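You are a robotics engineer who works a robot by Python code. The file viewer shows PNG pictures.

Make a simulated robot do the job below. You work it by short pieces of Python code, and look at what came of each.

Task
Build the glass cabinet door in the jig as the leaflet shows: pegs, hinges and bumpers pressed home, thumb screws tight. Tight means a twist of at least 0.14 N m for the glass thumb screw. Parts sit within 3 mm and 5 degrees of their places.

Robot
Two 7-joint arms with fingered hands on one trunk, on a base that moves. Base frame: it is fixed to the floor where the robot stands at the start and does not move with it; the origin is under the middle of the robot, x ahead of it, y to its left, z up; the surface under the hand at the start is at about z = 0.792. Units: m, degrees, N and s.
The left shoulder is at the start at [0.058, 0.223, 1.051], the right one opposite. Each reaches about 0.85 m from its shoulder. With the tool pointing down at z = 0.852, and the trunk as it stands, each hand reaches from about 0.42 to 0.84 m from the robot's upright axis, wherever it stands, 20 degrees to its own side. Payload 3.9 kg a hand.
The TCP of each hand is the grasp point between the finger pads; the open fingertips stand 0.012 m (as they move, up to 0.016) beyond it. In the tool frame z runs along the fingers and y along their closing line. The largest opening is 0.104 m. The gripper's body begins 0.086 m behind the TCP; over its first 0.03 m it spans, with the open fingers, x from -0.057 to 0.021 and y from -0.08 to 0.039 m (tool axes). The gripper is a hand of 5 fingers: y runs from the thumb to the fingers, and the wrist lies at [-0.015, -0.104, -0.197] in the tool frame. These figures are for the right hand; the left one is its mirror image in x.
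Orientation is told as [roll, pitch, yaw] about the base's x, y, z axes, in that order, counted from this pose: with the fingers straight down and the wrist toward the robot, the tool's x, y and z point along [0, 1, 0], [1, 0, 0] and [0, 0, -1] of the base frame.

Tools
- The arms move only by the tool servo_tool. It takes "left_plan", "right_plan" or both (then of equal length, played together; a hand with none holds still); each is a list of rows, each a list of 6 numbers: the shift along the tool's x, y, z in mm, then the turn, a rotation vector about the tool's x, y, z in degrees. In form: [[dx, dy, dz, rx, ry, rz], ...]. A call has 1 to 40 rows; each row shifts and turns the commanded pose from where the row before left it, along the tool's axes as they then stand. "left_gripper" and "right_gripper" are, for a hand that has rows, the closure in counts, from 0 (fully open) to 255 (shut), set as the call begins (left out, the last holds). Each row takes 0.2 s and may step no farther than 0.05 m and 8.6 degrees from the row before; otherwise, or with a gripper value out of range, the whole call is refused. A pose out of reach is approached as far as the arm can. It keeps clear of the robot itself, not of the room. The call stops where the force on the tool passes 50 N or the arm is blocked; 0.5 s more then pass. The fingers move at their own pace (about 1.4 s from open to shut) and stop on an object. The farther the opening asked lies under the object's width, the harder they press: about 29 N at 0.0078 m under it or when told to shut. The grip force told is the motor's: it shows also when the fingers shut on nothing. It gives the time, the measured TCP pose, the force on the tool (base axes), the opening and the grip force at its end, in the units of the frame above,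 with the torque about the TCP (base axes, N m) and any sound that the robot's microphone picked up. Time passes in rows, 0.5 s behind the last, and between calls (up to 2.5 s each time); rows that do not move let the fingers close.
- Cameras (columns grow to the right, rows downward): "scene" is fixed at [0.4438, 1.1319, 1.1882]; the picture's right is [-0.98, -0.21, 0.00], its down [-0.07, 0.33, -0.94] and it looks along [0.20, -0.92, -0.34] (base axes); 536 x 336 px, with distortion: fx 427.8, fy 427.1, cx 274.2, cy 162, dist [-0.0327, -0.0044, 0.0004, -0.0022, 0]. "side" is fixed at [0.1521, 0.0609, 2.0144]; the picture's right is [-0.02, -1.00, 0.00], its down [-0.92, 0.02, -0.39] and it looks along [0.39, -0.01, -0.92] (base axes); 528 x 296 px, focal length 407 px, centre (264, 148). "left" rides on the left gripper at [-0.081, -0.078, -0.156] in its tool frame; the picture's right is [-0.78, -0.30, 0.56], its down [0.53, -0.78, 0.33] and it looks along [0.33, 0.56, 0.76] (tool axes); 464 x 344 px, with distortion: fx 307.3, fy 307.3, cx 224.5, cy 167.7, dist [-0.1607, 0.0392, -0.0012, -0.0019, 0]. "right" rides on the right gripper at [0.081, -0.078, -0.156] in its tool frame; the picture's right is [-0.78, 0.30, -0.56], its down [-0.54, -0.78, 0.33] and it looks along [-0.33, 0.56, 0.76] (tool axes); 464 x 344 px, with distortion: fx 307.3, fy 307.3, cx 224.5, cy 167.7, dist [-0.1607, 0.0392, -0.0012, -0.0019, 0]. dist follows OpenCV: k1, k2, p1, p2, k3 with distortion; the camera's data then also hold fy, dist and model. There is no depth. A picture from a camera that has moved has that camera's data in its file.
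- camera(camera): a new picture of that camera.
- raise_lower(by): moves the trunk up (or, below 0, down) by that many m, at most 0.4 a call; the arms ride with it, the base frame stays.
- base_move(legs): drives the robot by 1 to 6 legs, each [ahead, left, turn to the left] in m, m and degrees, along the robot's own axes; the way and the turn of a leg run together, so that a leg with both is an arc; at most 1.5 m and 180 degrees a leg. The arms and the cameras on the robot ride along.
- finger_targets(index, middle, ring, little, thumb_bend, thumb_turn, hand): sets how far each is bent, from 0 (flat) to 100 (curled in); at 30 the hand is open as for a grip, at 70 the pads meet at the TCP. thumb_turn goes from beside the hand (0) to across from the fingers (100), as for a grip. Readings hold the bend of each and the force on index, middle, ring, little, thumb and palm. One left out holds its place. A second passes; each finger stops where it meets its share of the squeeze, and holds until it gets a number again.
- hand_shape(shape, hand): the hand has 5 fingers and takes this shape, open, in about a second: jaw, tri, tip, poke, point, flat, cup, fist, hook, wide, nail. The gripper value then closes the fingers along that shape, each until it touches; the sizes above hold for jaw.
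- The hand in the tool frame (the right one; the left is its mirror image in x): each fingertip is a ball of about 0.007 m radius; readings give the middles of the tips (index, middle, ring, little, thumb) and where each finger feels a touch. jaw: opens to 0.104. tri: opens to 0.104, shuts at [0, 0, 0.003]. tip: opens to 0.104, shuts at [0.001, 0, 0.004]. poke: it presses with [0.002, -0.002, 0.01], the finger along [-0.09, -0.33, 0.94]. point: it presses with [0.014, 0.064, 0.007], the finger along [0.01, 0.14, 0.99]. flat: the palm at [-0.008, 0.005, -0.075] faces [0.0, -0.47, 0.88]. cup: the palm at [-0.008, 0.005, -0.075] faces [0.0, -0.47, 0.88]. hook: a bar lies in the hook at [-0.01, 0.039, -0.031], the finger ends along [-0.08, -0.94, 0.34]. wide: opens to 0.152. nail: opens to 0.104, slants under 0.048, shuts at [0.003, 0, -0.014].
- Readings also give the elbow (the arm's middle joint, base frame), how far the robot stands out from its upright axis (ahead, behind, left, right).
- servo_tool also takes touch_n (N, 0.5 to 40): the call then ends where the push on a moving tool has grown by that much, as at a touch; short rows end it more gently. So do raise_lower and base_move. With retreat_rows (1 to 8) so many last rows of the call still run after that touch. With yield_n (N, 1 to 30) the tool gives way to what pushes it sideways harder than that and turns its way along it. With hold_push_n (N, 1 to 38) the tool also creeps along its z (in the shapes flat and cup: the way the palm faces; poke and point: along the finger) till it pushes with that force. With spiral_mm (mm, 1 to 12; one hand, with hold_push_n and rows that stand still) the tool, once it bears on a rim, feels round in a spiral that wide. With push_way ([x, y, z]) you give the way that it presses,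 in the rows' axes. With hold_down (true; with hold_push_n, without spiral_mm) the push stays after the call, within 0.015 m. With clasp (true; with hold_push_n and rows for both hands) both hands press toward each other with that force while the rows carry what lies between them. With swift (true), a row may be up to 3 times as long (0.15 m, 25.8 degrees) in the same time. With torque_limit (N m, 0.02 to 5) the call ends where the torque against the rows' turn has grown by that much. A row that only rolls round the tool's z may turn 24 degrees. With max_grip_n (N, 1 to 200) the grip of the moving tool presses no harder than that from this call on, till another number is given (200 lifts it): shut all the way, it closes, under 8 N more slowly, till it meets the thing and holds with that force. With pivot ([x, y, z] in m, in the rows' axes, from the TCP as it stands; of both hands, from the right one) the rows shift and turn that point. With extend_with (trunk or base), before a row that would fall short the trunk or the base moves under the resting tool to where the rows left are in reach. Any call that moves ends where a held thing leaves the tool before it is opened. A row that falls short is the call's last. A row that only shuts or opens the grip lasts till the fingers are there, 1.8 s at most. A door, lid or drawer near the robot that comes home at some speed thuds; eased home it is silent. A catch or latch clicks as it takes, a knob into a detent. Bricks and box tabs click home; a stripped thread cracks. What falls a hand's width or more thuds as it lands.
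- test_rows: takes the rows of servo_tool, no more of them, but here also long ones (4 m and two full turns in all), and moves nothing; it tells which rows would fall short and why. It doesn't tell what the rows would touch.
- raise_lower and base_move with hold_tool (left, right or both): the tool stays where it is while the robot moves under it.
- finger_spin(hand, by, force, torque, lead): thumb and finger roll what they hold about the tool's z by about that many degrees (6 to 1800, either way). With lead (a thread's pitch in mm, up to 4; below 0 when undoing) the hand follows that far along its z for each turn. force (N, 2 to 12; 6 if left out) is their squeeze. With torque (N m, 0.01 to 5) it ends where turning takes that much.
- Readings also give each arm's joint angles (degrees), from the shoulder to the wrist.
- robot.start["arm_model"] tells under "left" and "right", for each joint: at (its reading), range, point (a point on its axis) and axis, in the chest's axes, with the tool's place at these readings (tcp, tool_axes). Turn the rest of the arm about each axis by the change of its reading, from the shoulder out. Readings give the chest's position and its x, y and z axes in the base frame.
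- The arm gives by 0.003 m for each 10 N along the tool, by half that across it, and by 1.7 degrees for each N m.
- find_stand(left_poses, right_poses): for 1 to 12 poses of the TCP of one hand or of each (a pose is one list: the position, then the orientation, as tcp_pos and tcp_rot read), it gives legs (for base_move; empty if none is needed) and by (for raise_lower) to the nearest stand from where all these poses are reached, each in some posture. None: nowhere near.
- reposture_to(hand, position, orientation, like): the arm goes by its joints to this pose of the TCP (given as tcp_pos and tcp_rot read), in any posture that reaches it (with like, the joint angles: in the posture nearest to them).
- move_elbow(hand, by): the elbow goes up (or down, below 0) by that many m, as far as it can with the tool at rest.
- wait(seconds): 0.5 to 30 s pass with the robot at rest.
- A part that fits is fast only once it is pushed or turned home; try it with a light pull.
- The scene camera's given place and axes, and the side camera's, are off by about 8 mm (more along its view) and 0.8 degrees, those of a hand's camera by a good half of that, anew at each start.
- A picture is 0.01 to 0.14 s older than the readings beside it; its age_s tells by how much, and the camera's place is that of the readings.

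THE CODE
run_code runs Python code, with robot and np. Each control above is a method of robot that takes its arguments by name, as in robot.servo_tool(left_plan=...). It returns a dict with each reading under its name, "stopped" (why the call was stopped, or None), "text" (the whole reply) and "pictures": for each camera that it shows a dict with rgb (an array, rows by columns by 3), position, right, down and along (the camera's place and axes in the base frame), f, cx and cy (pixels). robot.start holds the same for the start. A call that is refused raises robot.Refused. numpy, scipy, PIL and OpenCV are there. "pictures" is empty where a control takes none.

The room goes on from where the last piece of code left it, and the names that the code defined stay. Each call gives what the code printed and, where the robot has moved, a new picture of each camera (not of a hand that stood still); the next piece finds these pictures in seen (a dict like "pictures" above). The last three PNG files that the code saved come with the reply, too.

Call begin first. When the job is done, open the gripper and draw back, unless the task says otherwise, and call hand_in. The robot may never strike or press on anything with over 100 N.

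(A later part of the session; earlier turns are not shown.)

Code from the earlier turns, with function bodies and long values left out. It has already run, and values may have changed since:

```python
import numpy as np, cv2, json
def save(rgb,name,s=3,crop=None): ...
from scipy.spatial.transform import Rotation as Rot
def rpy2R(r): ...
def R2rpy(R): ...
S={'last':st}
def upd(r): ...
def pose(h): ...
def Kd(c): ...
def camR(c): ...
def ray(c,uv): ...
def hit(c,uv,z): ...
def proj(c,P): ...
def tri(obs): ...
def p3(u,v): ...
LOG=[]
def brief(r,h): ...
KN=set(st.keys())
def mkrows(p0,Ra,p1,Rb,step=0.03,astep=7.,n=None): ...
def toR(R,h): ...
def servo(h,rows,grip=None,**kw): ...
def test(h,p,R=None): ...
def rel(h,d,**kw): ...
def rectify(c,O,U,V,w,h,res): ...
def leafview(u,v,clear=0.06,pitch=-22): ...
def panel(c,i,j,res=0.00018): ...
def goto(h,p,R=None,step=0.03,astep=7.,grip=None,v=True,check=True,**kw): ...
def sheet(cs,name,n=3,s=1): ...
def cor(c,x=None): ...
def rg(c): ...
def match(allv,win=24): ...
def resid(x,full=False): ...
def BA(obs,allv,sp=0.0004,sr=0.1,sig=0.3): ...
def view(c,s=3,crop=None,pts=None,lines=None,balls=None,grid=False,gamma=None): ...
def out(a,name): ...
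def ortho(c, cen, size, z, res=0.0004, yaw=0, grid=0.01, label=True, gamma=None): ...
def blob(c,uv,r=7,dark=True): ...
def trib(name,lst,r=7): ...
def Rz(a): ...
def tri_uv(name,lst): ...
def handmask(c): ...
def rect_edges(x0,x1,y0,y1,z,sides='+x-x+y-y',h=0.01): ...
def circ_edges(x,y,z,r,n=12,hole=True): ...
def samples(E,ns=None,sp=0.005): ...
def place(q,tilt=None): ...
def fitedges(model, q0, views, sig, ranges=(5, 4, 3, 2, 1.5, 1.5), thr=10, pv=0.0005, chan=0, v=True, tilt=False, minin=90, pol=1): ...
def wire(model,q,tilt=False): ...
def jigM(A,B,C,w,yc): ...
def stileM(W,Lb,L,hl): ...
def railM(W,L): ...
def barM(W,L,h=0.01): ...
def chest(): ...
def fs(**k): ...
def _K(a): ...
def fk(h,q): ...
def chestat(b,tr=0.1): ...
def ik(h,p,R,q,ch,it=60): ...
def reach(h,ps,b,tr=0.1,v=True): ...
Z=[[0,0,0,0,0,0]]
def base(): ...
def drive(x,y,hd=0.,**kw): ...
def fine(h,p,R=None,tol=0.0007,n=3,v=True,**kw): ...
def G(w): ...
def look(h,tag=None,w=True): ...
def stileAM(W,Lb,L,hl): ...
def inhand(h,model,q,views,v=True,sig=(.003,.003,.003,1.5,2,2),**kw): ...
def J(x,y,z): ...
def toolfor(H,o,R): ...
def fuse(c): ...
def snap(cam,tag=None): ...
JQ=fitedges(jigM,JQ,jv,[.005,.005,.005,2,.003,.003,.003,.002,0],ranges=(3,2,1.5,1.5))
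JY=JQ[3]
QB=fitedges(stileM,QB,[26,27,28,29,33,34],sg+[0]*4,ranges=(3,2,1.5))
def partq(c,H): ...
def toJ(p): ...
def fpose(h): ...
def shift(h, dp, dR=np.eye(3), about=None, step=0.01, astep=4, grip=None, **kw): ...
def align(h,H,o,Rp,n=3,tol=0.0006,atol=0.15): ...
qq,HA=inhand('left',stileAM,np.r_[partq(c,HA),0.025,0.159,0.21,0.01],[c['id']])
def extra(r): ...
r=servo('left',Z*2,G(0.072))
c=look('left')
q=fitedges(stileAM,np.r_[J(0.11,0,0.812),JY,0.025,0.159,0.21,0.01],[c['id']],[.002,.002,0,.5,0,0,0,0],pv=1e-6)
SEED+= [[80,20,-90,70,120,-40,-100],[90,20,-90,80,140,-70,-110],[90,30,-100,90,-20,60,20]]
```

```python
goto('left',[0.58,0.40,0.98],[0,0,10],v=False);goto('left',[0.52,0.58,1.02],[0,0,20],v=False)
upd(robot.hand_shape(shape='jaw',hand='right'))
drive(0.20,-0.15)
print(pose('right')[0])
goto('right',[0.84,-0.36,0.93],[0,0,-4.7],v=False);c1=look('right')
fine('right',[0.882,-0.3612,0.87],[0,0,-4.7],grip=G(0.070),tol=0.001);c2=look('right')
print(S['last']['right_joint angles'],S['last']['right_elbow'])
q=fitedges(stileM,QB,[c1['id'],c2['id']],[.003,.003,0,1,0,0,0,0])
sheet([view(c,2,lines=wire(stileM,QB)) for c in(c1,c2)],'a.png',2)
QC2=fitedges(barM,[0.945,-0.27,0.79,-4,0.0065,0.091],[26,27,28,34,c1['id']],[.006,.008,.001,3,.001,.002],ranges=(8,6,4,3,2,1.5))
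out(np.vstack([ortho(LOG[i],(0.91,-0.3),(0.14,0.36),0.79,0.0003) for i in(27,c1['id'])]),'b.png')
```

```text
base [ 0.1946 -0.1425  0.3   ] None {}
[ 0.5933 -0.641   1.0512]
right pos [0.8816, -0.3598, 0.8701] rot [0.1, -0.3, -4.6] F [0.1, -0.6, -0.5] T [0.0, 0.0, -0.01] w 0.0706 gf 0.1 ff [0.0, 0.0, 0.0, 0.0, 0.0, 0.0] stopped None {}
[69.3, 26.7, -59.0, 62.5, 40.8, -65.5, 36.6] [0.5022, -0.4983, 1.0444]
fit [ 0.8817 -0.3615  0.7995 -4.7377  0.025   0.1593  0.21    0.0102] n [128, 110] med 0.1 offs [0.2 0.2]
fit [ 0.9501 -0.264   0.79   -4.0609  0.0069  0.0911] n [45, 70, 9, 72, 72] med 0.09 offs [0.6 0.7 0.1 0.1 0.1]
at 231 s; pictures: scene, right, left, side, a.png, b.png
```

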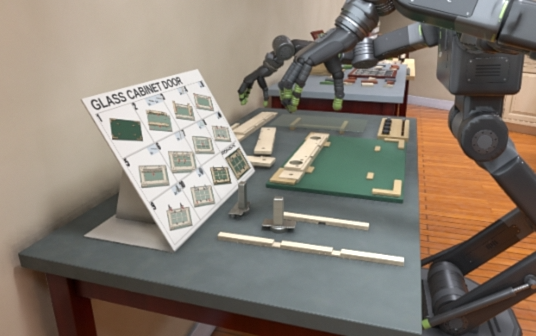

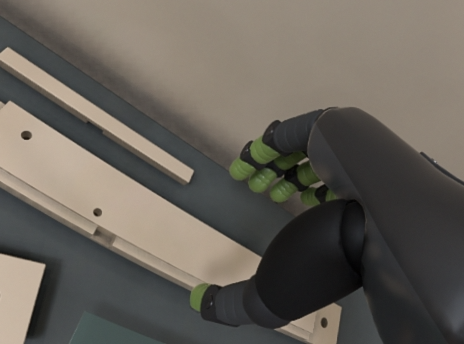

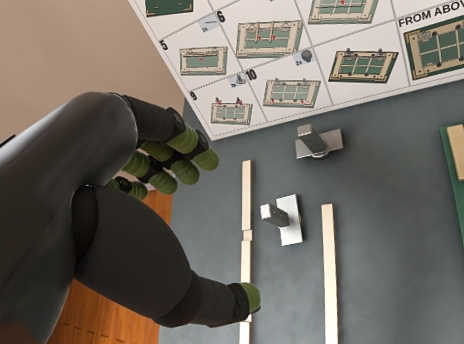

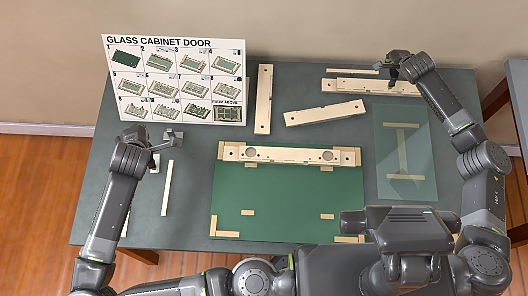

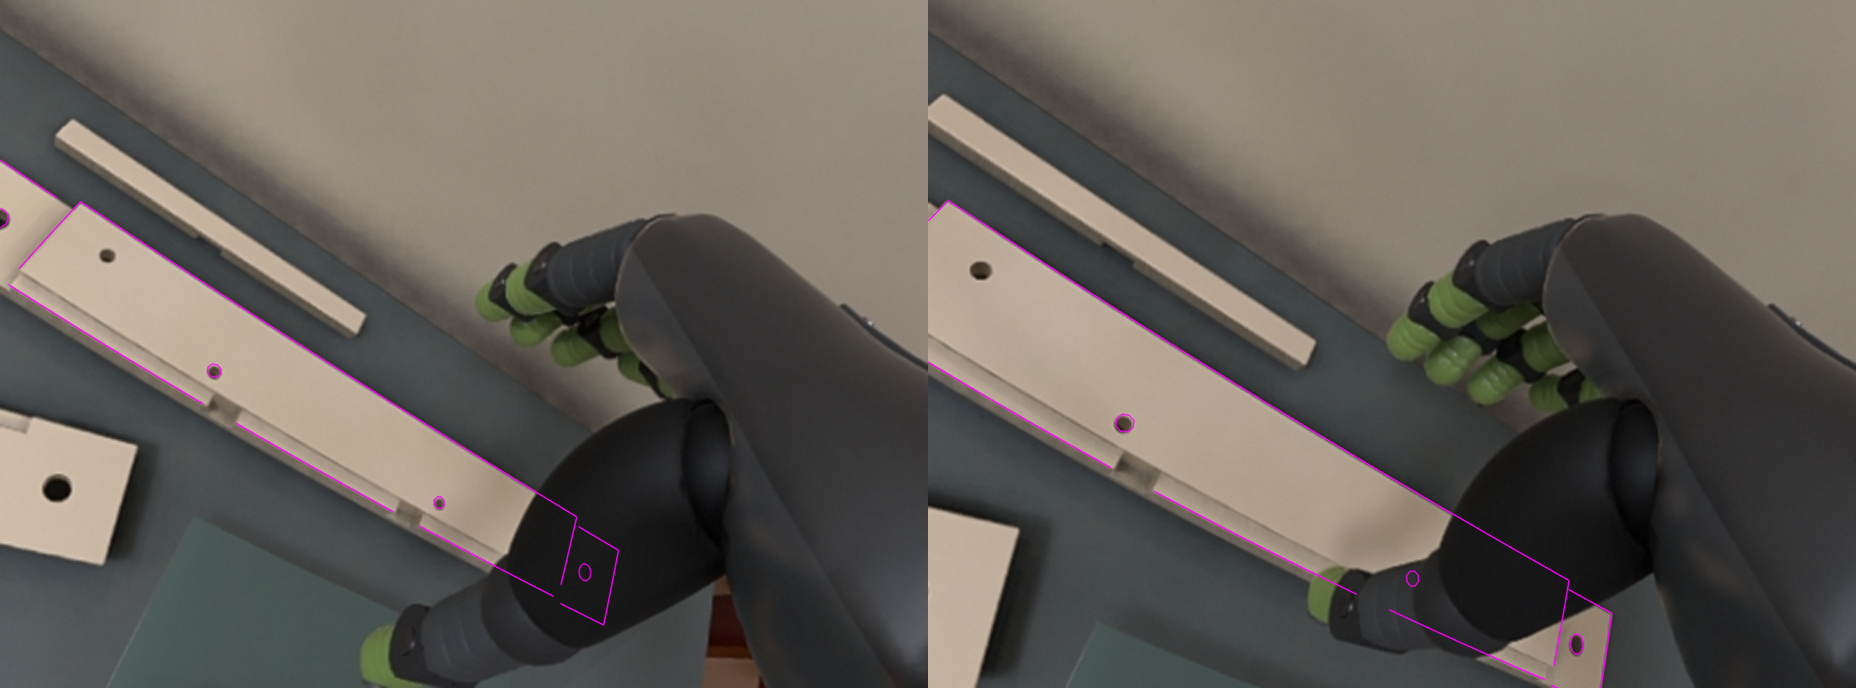

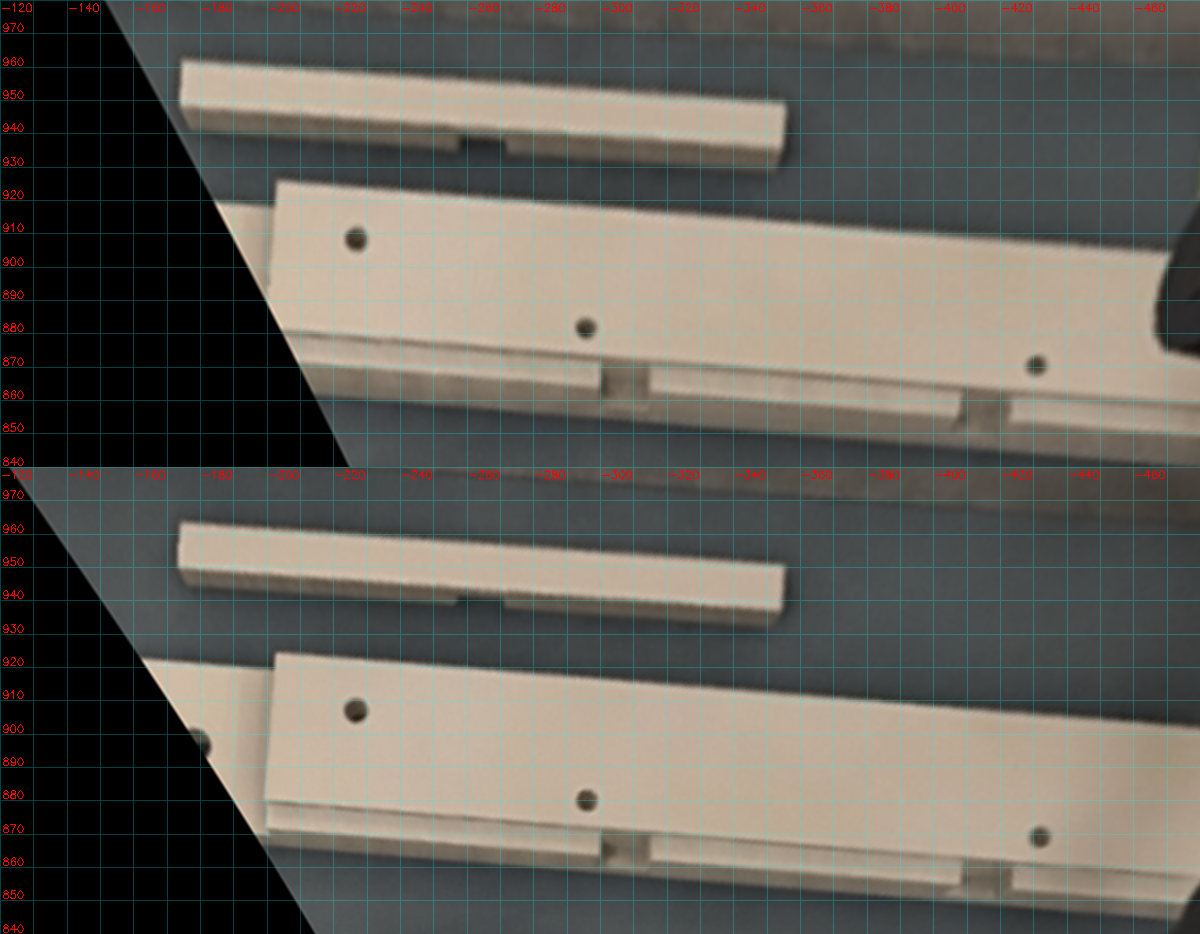

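```python
def stileBM(W,Lb,L,hl):
    E=stileM(W,Lb,L,hl)
    for s in(1,-1): E+=circ_edges(0.008,s*0.135,0,0.0035,8)
    return E
fine('right',[0.8822,-0.3614,0.82],[0,0,-4.7],grip=G(0.064),tol=0.001)
r=goto('right',[0.8822,-0.3614,0.7935],[0,0,-4.7],step=0.004,touch_n=4)
if not r['stopped']:
    r=servo('right',Z*6,255,max_grip_n=25);brief(r,'right');print(r['right_touch'])
    r=shift('right',[0,0,0.015],step=0.005);r=shift('right',[0,0,0.04],step=0.01);brief(r,'right')
    c=look('right');print(S['last']['right_mean force'])
    qq,HB=inhand('right',stileBM,np.r_[c['tp']+[-0.002,0,0.005],-4.7,0,0,0.025,0.159,0.21,0.01],[c['id']],ranges=(8,6,4,3,2,1.5));print(HB)
    out(view(c,3,lines=wire(stileBM,qq,True)),'a.png')
```

```text
right pos [0.882, -0.3608, 0.8202] rot [0.0, 0.0, -4.7] F [-0.6, -0.8, 0.5] T [-0.02, 0.02, -0.01] w 0.0655 gf 0.1 ff [0.0, 0.1, 0.1, 0.0, 0.0, 0.0] stopped None {}
right pos [0.8829, -0.3596, 0.7946] rot [0.0, 0.0, -4.7] F [0.2, 0.2, 0.1] T [0.0, -0.02, -0.01] w 0.0655 gf 0.0 ff [0.0, 0.0, 0.0, 0.0, 0.0, 0.0] stopped None {}
right pos [0.8826, -0.3598, 0.7944] rot [0.0, 0.1, -4.7] F [-0.3, 0.4, 0.2] T [0.03, 0.03, 0.14] w 0.0393 gf 25.1 ff [13.2, 7.6, 4.1, 0.1, 24.8, 0.1] stopped None {}
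[[0.006, 0.024, 0.0037], [-0.0105, 0.0236, 0.0045], [-0.0282, 0.0231, 0.0], None, [0.0018, -0.0262, 0.0029]]
right pos [0.8823, -0.3582, 0.8504] rot [0.0, 0.2, -4.9] F [-0.1, -0.2, -2.8] T [-0.01, 0.02, -0.01] w 0.0392 gf 24.4 ff [13.0, 8.0, 4.4, 0.1, 25.5, 0.0] stopped None {}
[-0.01, -0.48, -2.62]
fit [ 0.8811 -0.3609  0.8539 -5.7733  0.2828  0.2175  0.025   0.159   0.21    0.01  ] n [80] med 0.09 offs [0.]
(array([-0.0016, -0.0012, -0.0043]), array([[-0.0136,  0.9999, -0.0059],
       [ 0.9999,  0.0136,  0.0012],
       [ 0.0013, -0.0059, -1.    ]]))
at 240 s; pictures: scene, right, side, a.png
```

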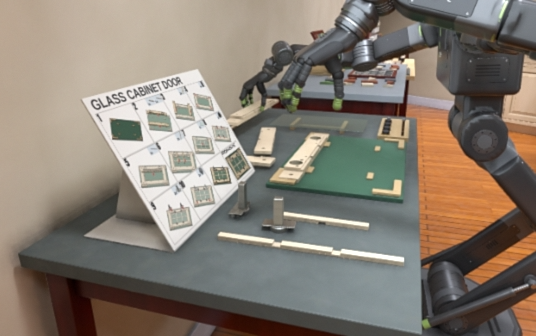

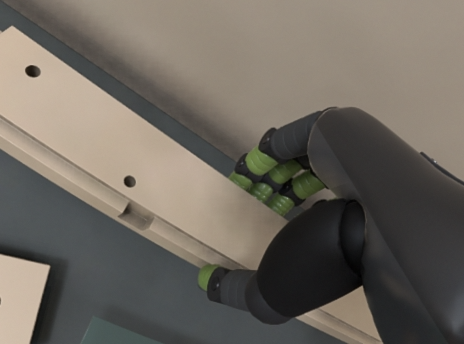

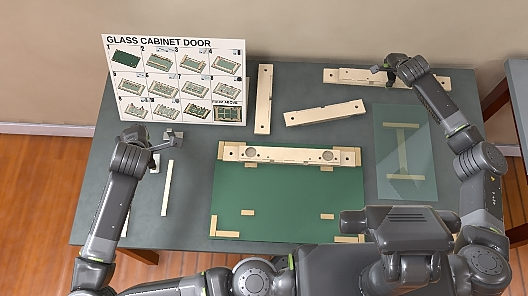

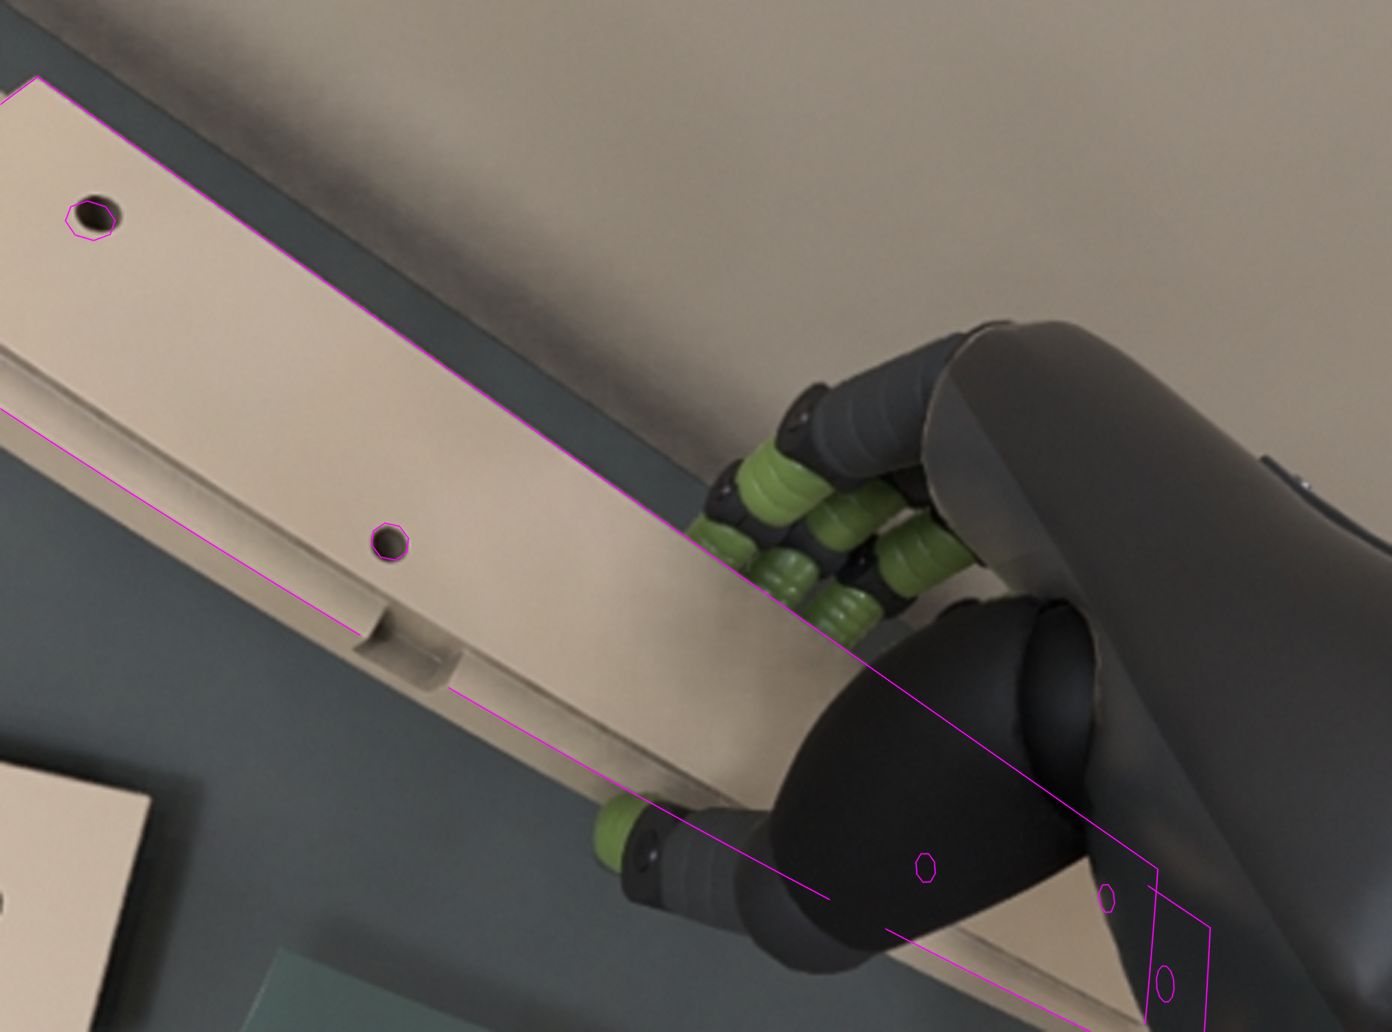

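```python
def stileBM(W,Lb,L,hl):
    E=stileM(W,Lb,L,hl)
    for s in(1,-1): E+=circ_edges(0.009,s*0.135,0,0.0032,8)
    return E
def pathrows(h,wps,step=0.025,astep=4):
    p,R=pose(h);rows=[]
    for q,Q in wps:
        Q=toR(Q,h);q=np.array(q,float);rows+=mkrows(p,R,q,Q,step,astep);p,R=q,Q
    return rows
def testpath(h,wps):
    rows=pathrows(h,wps,0.045,8.5)
    if len(rows)>40: rows=pathrows(h,wps,0.2,30)
    return robot.test_rows(**{h+'_plan':rows})['text']
def path(h,wps,step=0.025,astep=4,v=True,**kw):
    t=testpath(h,wps)
    if not t.startswith('every row is in reach'): print('NOT MOVED',t[:600]);return None
    rows=pathrows(h,wps,step,astep)
    while rows:
        r=servo(h,rows[:40],**kw);rows=rows[40:]
        if r['stopped']: print('STOPPED',r['stopped']);break
    e=np.linalg.norm(pose(h)[0]-wps[-1][0])
    if e>0.007: print('  !! off by %.1f mm'%(e*1000),extra(r))
    if v: brief(r,h)
    return r
w=[([0.82,-0.35,0.89],[0,0,-4]),([0.68,-0.28,0.89],[0,0,10]),([0.62,-0.2,0.89],[0,0,90]),([0.54,-0.10,0.89],[0,0,150]),([0.44,-0.03,0.87],[0,0,176]),([0.409,-0.01,0.84],[0,0,176.7])]
print(testpath('right',w+[([0.409,-0.01,0.805],[0,0,176.7])]))
```

```text
every row is in reach
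right fingertips at the last pose, as now bent (base frame): [[0.379, -0.018, 0.799], [0.38, -0.001, 0.799], [0.381, 0.015, 0.802], [0.386, 0.03, 0.815], [0.438, -0.015, 0.801]]
at 240 s; pictures: scene, side
```

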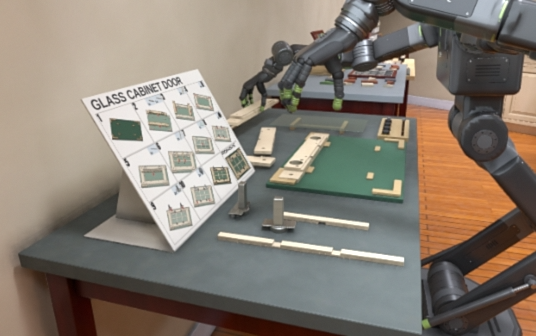

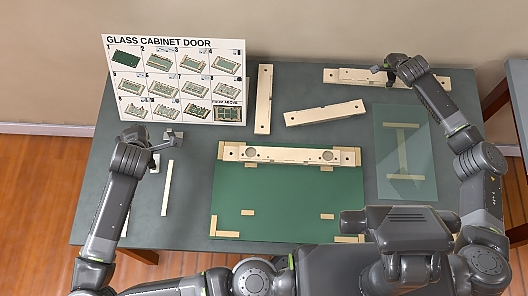

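```python
r=path('right',w);print(r['right_joint angles'],r['right_elbow'])
c=look('right')
qq,HB=inhand('right',stileBM,np.r_[partq(c,HB),0.025,0.159,0.21,0.01],[c['id']]);print(HB)
c=align('right',HB,J(-0.110,0,0.826),Rz(JY+180))
jq=fitedges(jigM,JQ,[c['id']],[.002,.002,0,0.2,0,0,0,0,0],pv=1e-6,ranges=(3,2,1.5))
qq,HB=inhand('right',stileBM,np.r_[partq(c,HB),0.025,0.159,0.21,0.01],[c['id']]);print(toJ(qq[:3]),qq[3]-JY)
out(view(c,3,lines=wire(stileBM,qq,True)+wire(jigM,JQ)),'a.png')
```

```text
right pos [0.4074, -0.0119, 0.8367] rot [0.0, 0.0, 176.9] F [-0.3, -0.1, -3.5] T [-0.03, -0.04, -0.02] w 0.0383 gf 24.4 ff [12.4, 7.9, 4.0, 0.1, 24.1, 0.0] stopped None {}
[70.1, -6.5, -89.4, 88.9, 103.6, -87.2, -81.9] [0.5202, -0.3081, 1.0281]
fit [  0.409   -0.0103   0.8397 175.916   -0.1251   0.5428   0.025    0.159    0.21     0.01  ] n [70] med 0.14 offs [0.]
(array([-0.0011, -0.0009, -0.0029]), array([[-0.0143,  0.9999,  0.0023],
       [ 0.9999,  0.0143,  0.0073],
       [ 0.0073,  0.0024, -1.    ]]))
  err mm [ -0.5   0.4 -13.7] deg [-0.09  0.5   0.06]
  err mm [ 1.9  0.9 -1.5] deg [0.15 0.   0.  ]
  err mm [-1.3 -0.2  1.3] deg [0.14 0.05 0.06]
  err mm [-0.3 -0.5 -2. ] deg [-0.36 -0.05 -0.02]
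fit [ 0.5165 -0.0176  0.7985 -4.0636  0.2111  0.1366  0.0833  0.0166  0.12  ] n [6] med 0.1 offs [0.]
fit [  0.4088  -0.0097   0.828  175.723   -0.485   -0.4376   0.025    0.159    0.21     0.01  ] n [75] med 0.12 offs [0.]
[-0.1097  0.0004  0.828 ] 179.74406521094957
at 256 s; pictures: scene, right, side, a.png
```

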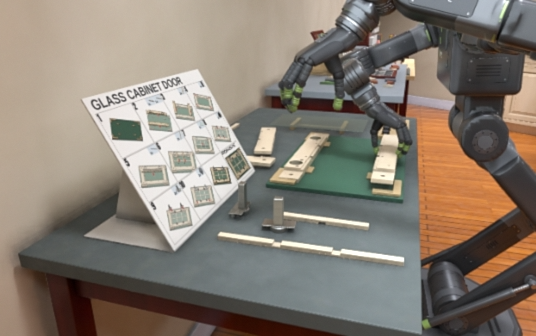

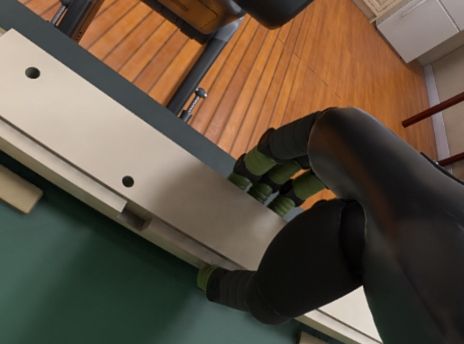

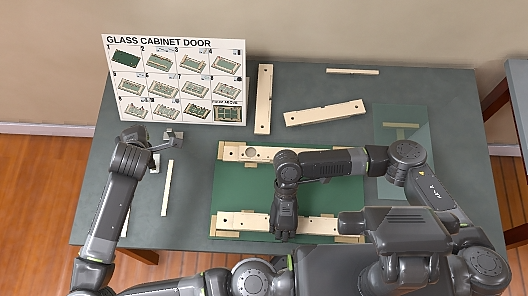

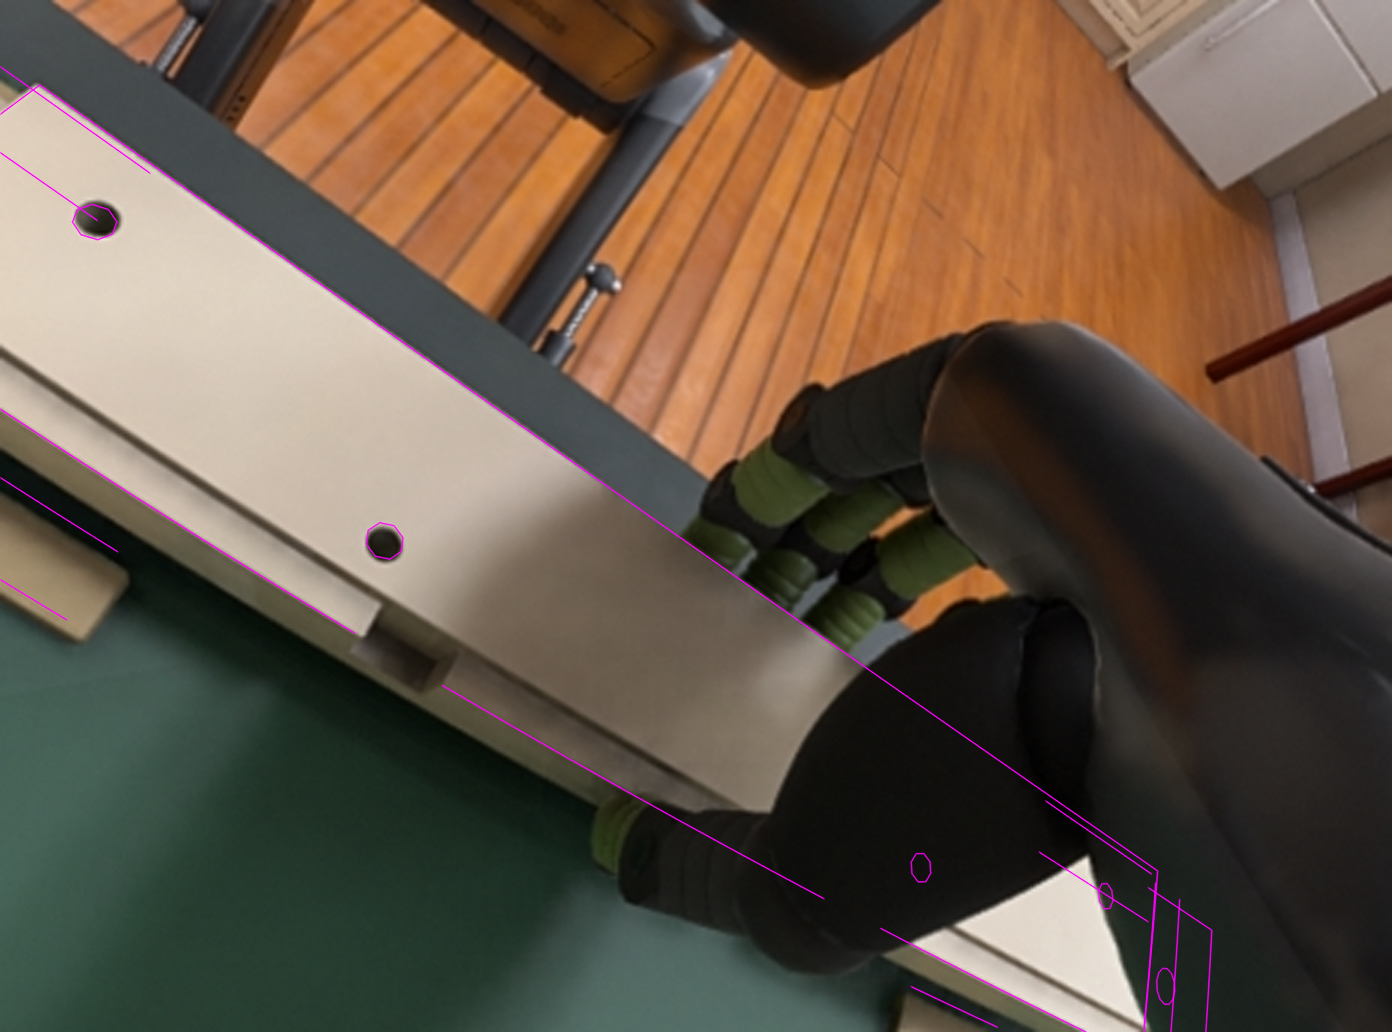

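```python
r=shift('right',[-0.0007,0,-0.006],Rz(0.2),step=0.003)
c=look('right');qq,HB=inhand('right',stileBM,np.r_[partq(c,HB),0.025,0.159,0.21,0.01],[c['id']]);print(toJ(qq[:3]),qq[3]-JY)
jq=fitedges(jigM,JQ,[c['id']],[.002,.002,0,0.2,0,0,0,0,0],pv=1e-6,ranges=(3,2,1.5))
r=shift('right',[0,0,-0.014],step=0.002,touch_n=5);brief(r,'right')
c=look('right');brief(S['last'],'right')
qq,HB=inhand('right',stileBM,np.r_[partq(c,HB),0.025,0.159,0.21,0.01],[c['id']]);print(toJ(qq[:3]),qq[3]-JY)
out(view(c,3,lines=wire(stileBM,qq,True)+wire(jigM,JQ)),'a.png')
out(view(snap('scene'),7,(340,120,440,210)),'b.png')
```

```text
fit [  0.4068  -0.0107   0.8215 176.1637  -0.4186  -0.5511   0.025    0.159    0.21     0.01  ] n [76] med 0.13 offs [0.]
[-0.1116 -0.0008  0.8215] 180.1847364241244
fit [ 0.5197 -0.0179  0.7985 -3.9592  0.2111  0.1366  0.0833  0.0166  0.12  ] n [8] med 0.17 offs [0.]
right pos [0.4053, -0.0109, 0.8146] rot [-0.1, -0.7, 177.3] F [-0.4, 0.9, -0.7] T [0.01, 0.04, 0.0] w 0.039 gf 24.9 ff [13.3, 8.6, 3.5, 0.1, 25.1, 0.0] stopped stopped in row 5 (right hand): the force on the tool changed by as much as was asked; the commanded pose now lies on the row's line, as far along as the tool got {}
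right pos [0.4053, -0.0109, 0.8146] rot [-0.1, -0.7, 177.3] F [-0.8, 0.9, -0.9] T [-0.03, 0.02, 0.0] w 0.039 gf 24.6 ff [13.3, 8.5, 3.4, 0.1, 25.1, 0.0] stopped None {}
fit [  0.4066  -0.0098   0.8178 176.2706   0.3505  -0.5905   0.025    0.159    0.21     0.01  ] n [79] med 0.12 offs [0.]
[-0.1118  0.0001  0.8178] 180.29166448702583
at 260 s; pictures: scene, right, side, a.png, b.png
```

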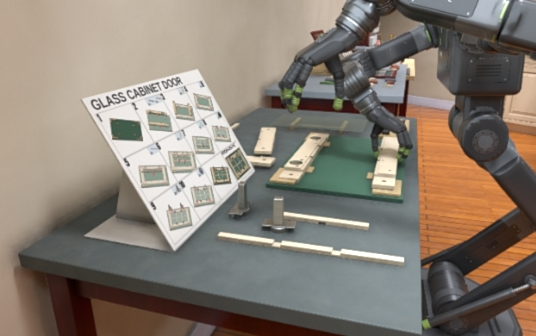

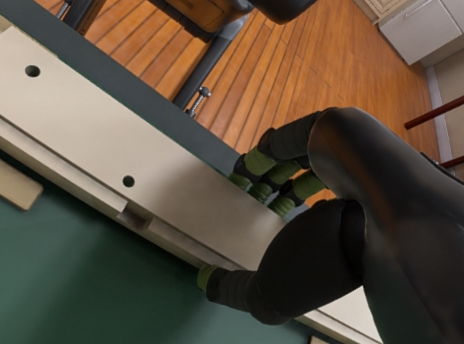

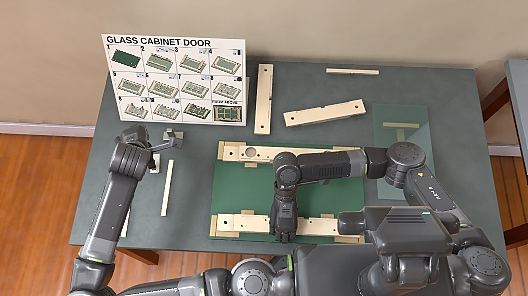

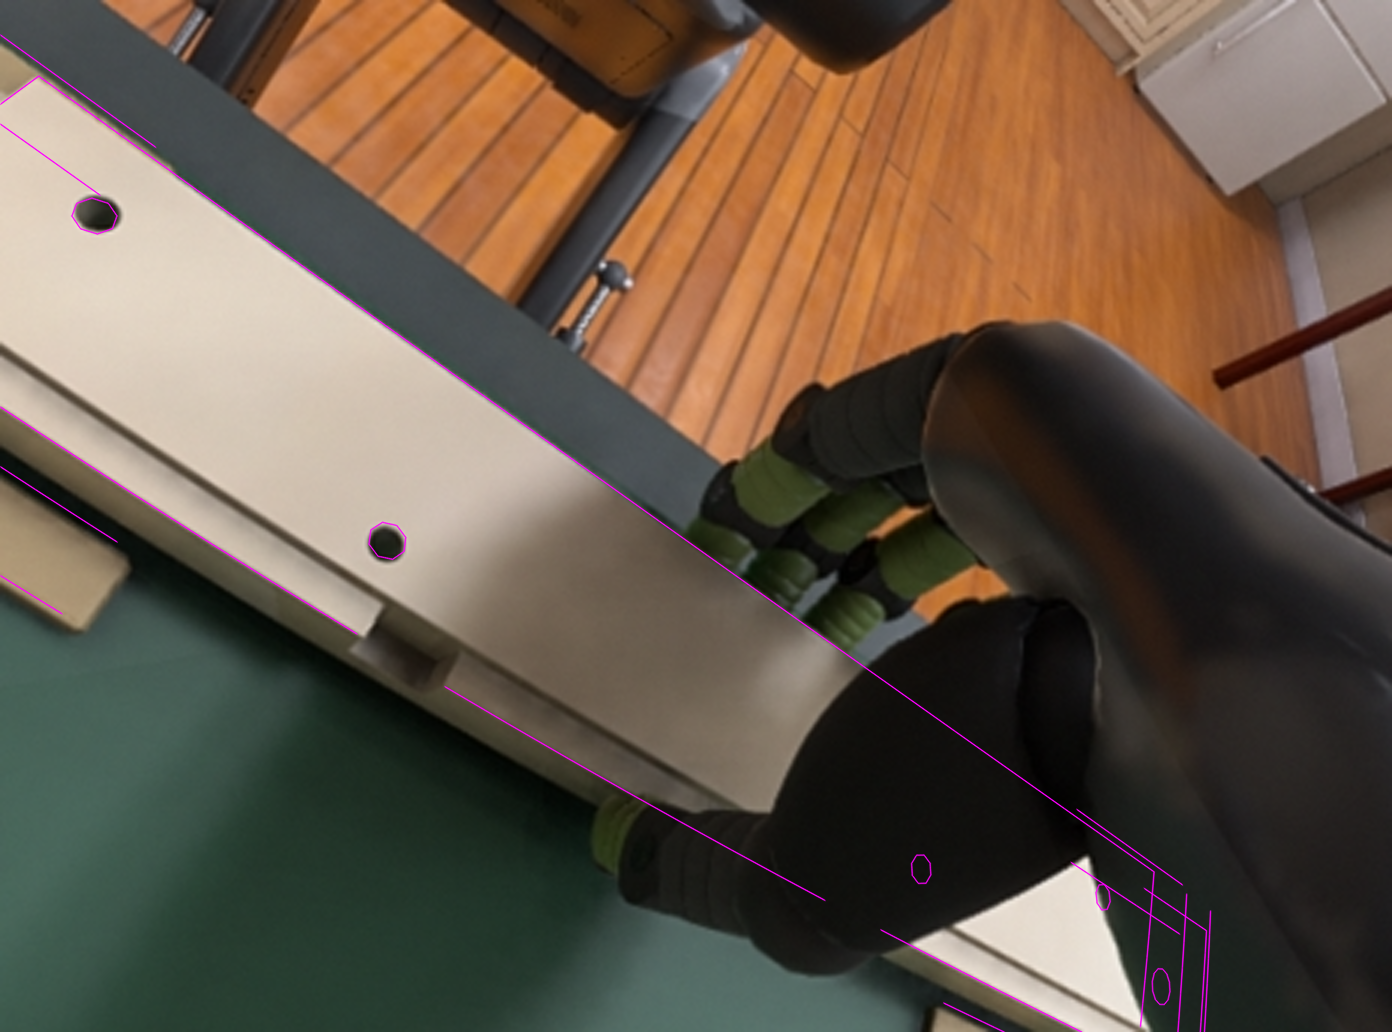

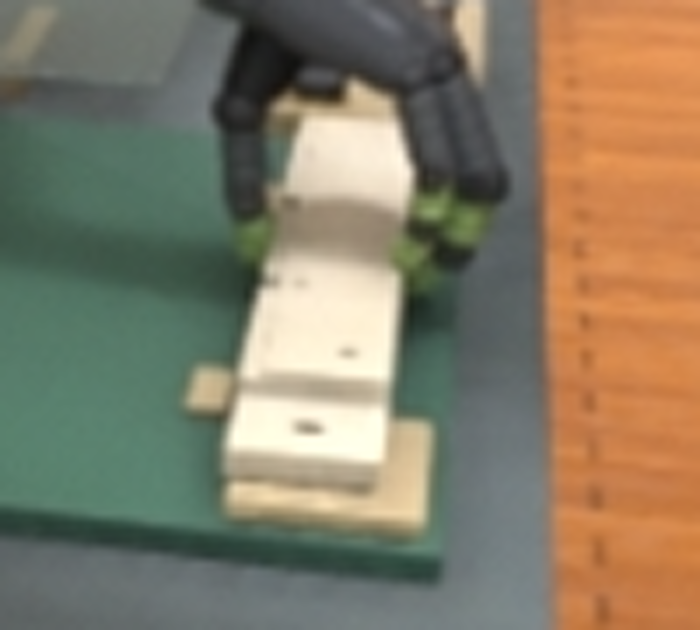

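```python
r=shift('right',[0.0018,0,0.0015],Rz(-0.28),step=0.002)
c=look('right');qq,HB=inhand('right',stileBM,np.r_[partq(c,HB),0.025,0.159,0.21,0.01],[c['id']]);print(toJ(qq[:3]),qq[3]-JY)
r=shift('right',[0,0,-0.012],step=0.0015,touch_n=5);brief(r,'right')
c=look('right');brief(S['last'],'right')
qq,HB=inhand('right',stileBM,np.r_[partq(c,HB),0.025,0.159,0.21,0.01],[c['id']]);print(toJ(qq[:3]),qq[3]-JY)
out(view(snap('scene'),7,(340,120,440,210)),'b.png')
```

```text
fit [  0.4087  -0.0112   0.8192 175.6742   0.218   -0.4415   0.025    0.159    0.21     0.01  ] n [78] med 0.14 offs [0.]
[-0.1097 -0.0012  0.8192] 179.69523632787119
right pos [0.4081, -0.0113, 0.8138] rot [0.0, -0.4, 176.8] F [-0.2, -0.2, 0.4] T [-0.02, 0.02, -0.08] w 0.0391 gf 25.3 ff [14.5, 7.1, 3.8, 0.0, 25.1, 0.0] stopped stopped in row 6 (right hand): the force on the tool changed by as much as was asked; the commanded pose now lies on the row's line, as far along as the tool got {}
right pos [0.4079, -0.0127, 0.8142] rot [0.0, -0.4, 176.8] F [-0.1, 0.1, -0.9] T [0.01, -0.01, -0.03] w 0.039 gf 24.5 ff [14.3, 7.2, 4.1, 0.0, 25.1, 0.0] stopped None {}
fit [  0.41    -0.0116   0.8184 173.6183   0.4842   0.385    0.025    0.159    0.21     0.01  ] n [76] med 0.08 offs [0.]
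[-0.1084 -0.0015  0.8184] 177.6393356432727
at 263 s; pictures: scene, right, side, b.png
```

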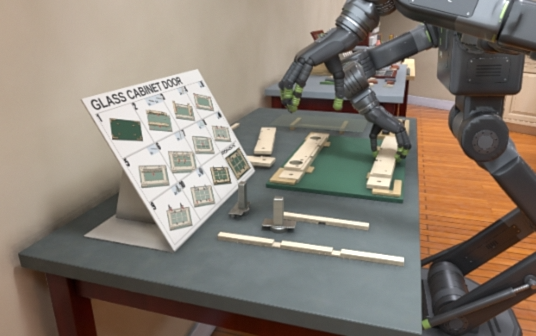

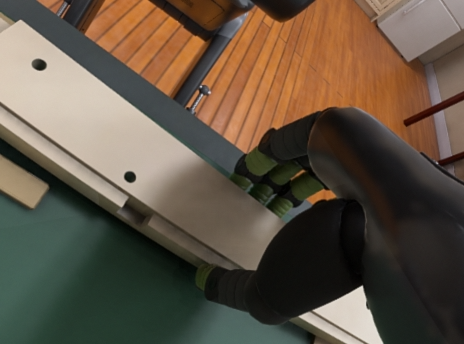

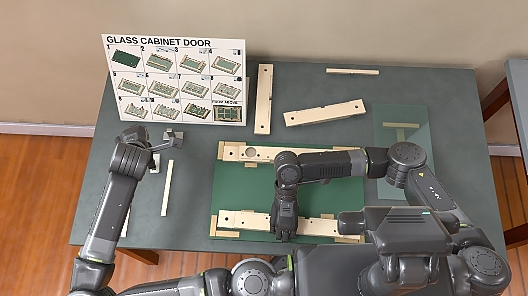

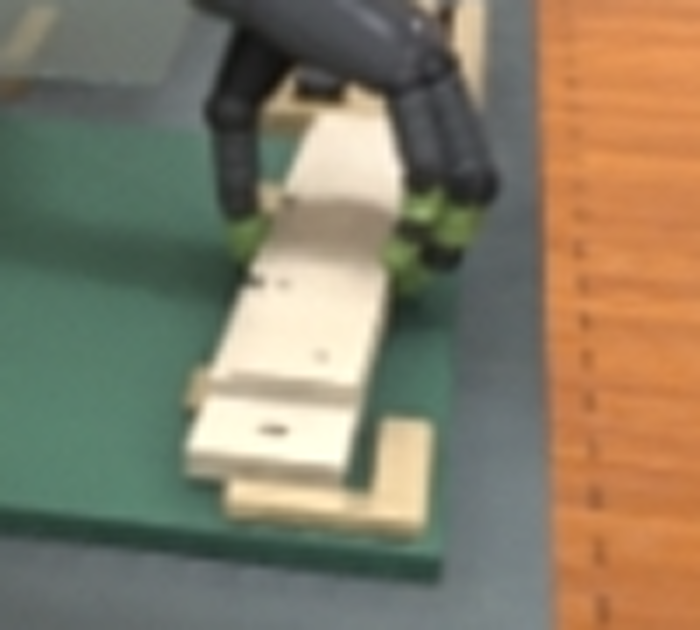

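```python
r=shift('right',[0,0,0.005],step=0.002)
upd(robot.hand_shape(shape='fist',hand='left'))
print(pose('left')[0],S['last']['left_tcp_rot'])
r=path('left',[([0.56,0.36,0.98],[0,0,-20]),([0.49,0.29,0.91],[0,0,-70])],astep=6)
c=look('right');cl=look('left')
qq,HB=inhand('right',stileBM,np.r_[partq(c,HB),0.025,0.159,0.21,0.01],[c['id']],ranges=(6,4,3,2,1.5));print(toJ(qq[:3]),qq[3]-JY)
out(view(cl,3,lines=wire(stileBM,qq,True)+wire(jigM,JQ)),'a.png')
```

```text
[0.5616 0.3588 1.0191] [0.3, 0.0, 20.4]
left pos [0.4922, 0.2872, 0.9129] rot [0.0, -0.5, -70.1] F [-0.1, 0.1, 0.3] T [0.0, 0.01, -0.01] w 0.096 gf 0.0 ff [0.1, 0.1, 0.1, 0.1, 0.0, 0.0] stopped None {}
fit [  0.4104  -0.0124   0.8224 175.1316   0.0939   0.289    0.025    0.159    0.21     0.01  ] n [73] med 0.07 offs [0.]
[-0.1079 -0.0022  0.8224] 179.152581890917
at 271 s; pictures: scene, right, left, side, a.png
```

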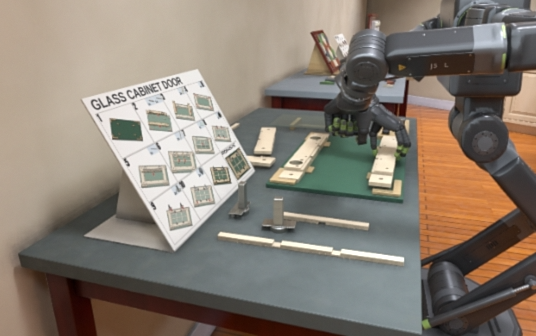

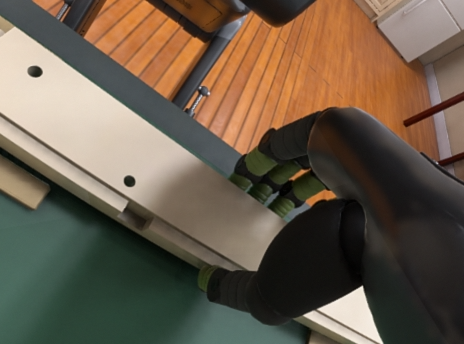

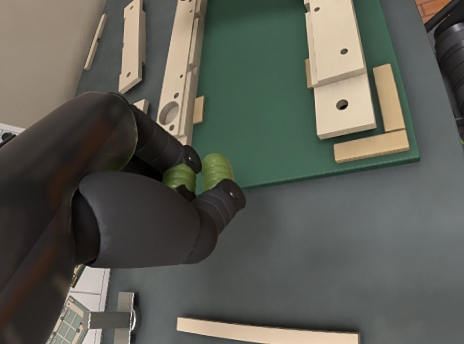

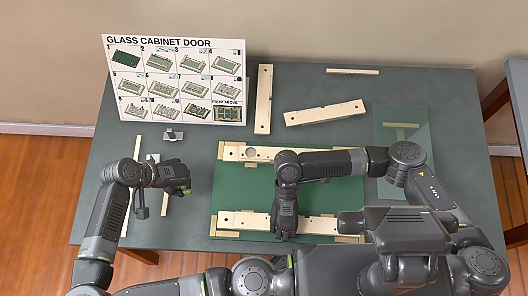

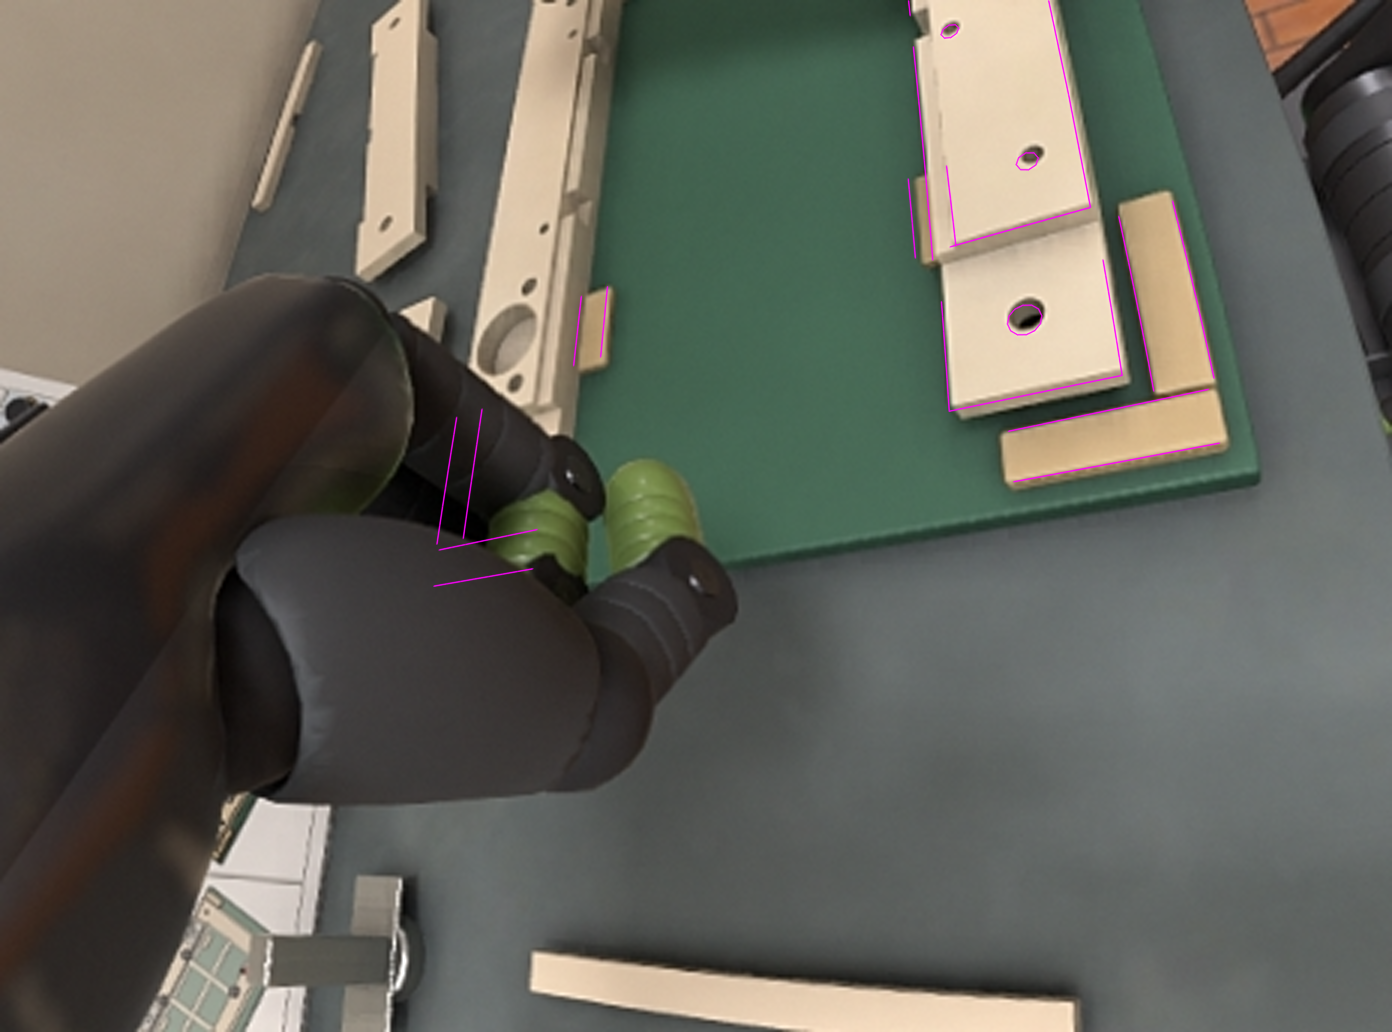

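```python
def jigM2(A,B,C,w,yc):
    E=[]
    for sx in(1,-1):
        for sy in(1,-1):
            xs=sorted([sx*B,sx*(B+w)]);ys=sorted([sy*(A-0.066),sy*(A-0.003)]);E+=rect_edges(*xs,*ys,0,'+x-x',0.0065)
            xs=sorted([sx*(B-0.043),sx*(B+w-.002)]);ys=sorted([sy*A,sy*(A+w)]);E+=rect_edges(*xs,*ys,0,'+y-y',0.0065)
            xs=sorted([sx*C,sx*(C-0.014)]);ys=sorted([sy*(yc-.018),sy*(yc+.018)]);E+=rect_edges(*xs,*ys,0,'+x-x',0.0065)
    return E
def anchor(c,model,q,s=0.0007,v=True,**kw):
    # shift the camera of picture c so that the known model fits
    q=np.array(q,float);qq=fitedges(model,q,[c['id']],[s,s,s]+[0]*(len(q)-3),pv=1e-6,v=False,ranges=(3,2,1.5),**kw)
    d=q[:3]-qq[:3];c['position']=c['position']+d
    if 'tp' in c: c['tp']=c['tp']+d
    if v: print('  anchor',c['cam'],(d*1000).round(1))
    return c
anchor(cl,jigM2,JQ);CL0=cl['position'].copy(),cl['right'],cl['down'],cl['along']
def leftfixed():
    c=snap('left');c['position'],c['right'],c['down'],c['along']=CL0;return c
def measB(q):
    c=look('right');cl=leftfixed()
    q=fitedges(stileBM,q,[c['id'],cl['id']],[.003,.003,.003,1.5,2,2,0,0,0,0],tilt=True,pv=0.0004,ranges=(6,4,3,2,1.5),v=False)
    print('in jig',(toJ(q[:3])*1000).round(1),'yaw',round(q[3]-JY-180,2),'tilt',q[4:6].round(2));return q,c,cl
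qq,c,cl=measB(qq)
for i in range(4):
    e=J(-0.110,0,0.822)-qq[:3];a=JY+180-qq[3]
    if np.abs(e[:2]).max()<0.0005 and abs(a)<0.15: break
    g=1 if i==0 else 0.7
    shift('right',e*g,Rz(a*g),step=0.002);qq[:3]+=e*g;qq[3]+=a*g;qq,c,cl=measB(qq)
out(view(cl,4,(280,0,440,180),lines=wire(stileBM,qq,True)+wire(jigM2,JQ)),'a.png')
```

```text
anchor left [0.3 0.  0.4]
in jig [-108.4   -3.3  822.1] yaw -0.93 tilt [-0.19 -0.35]
in jig [-110.3   -0.7  821.8] yaw 0.35 tilt [ 0.1  -0.06]
in jig [-110.3   -0.8  821.8] yaw 0.36 tilt [0.15 0.05]
in jig [-110.3    0.9  822.5] yaw -0.11 tilt [-0.41 -0.21]
in jig [-111.     0.5  821.9] yaw -0.11 tilt [-0.4  -0.33]
at 276 s; pictures: scene, right, side, a.png
```

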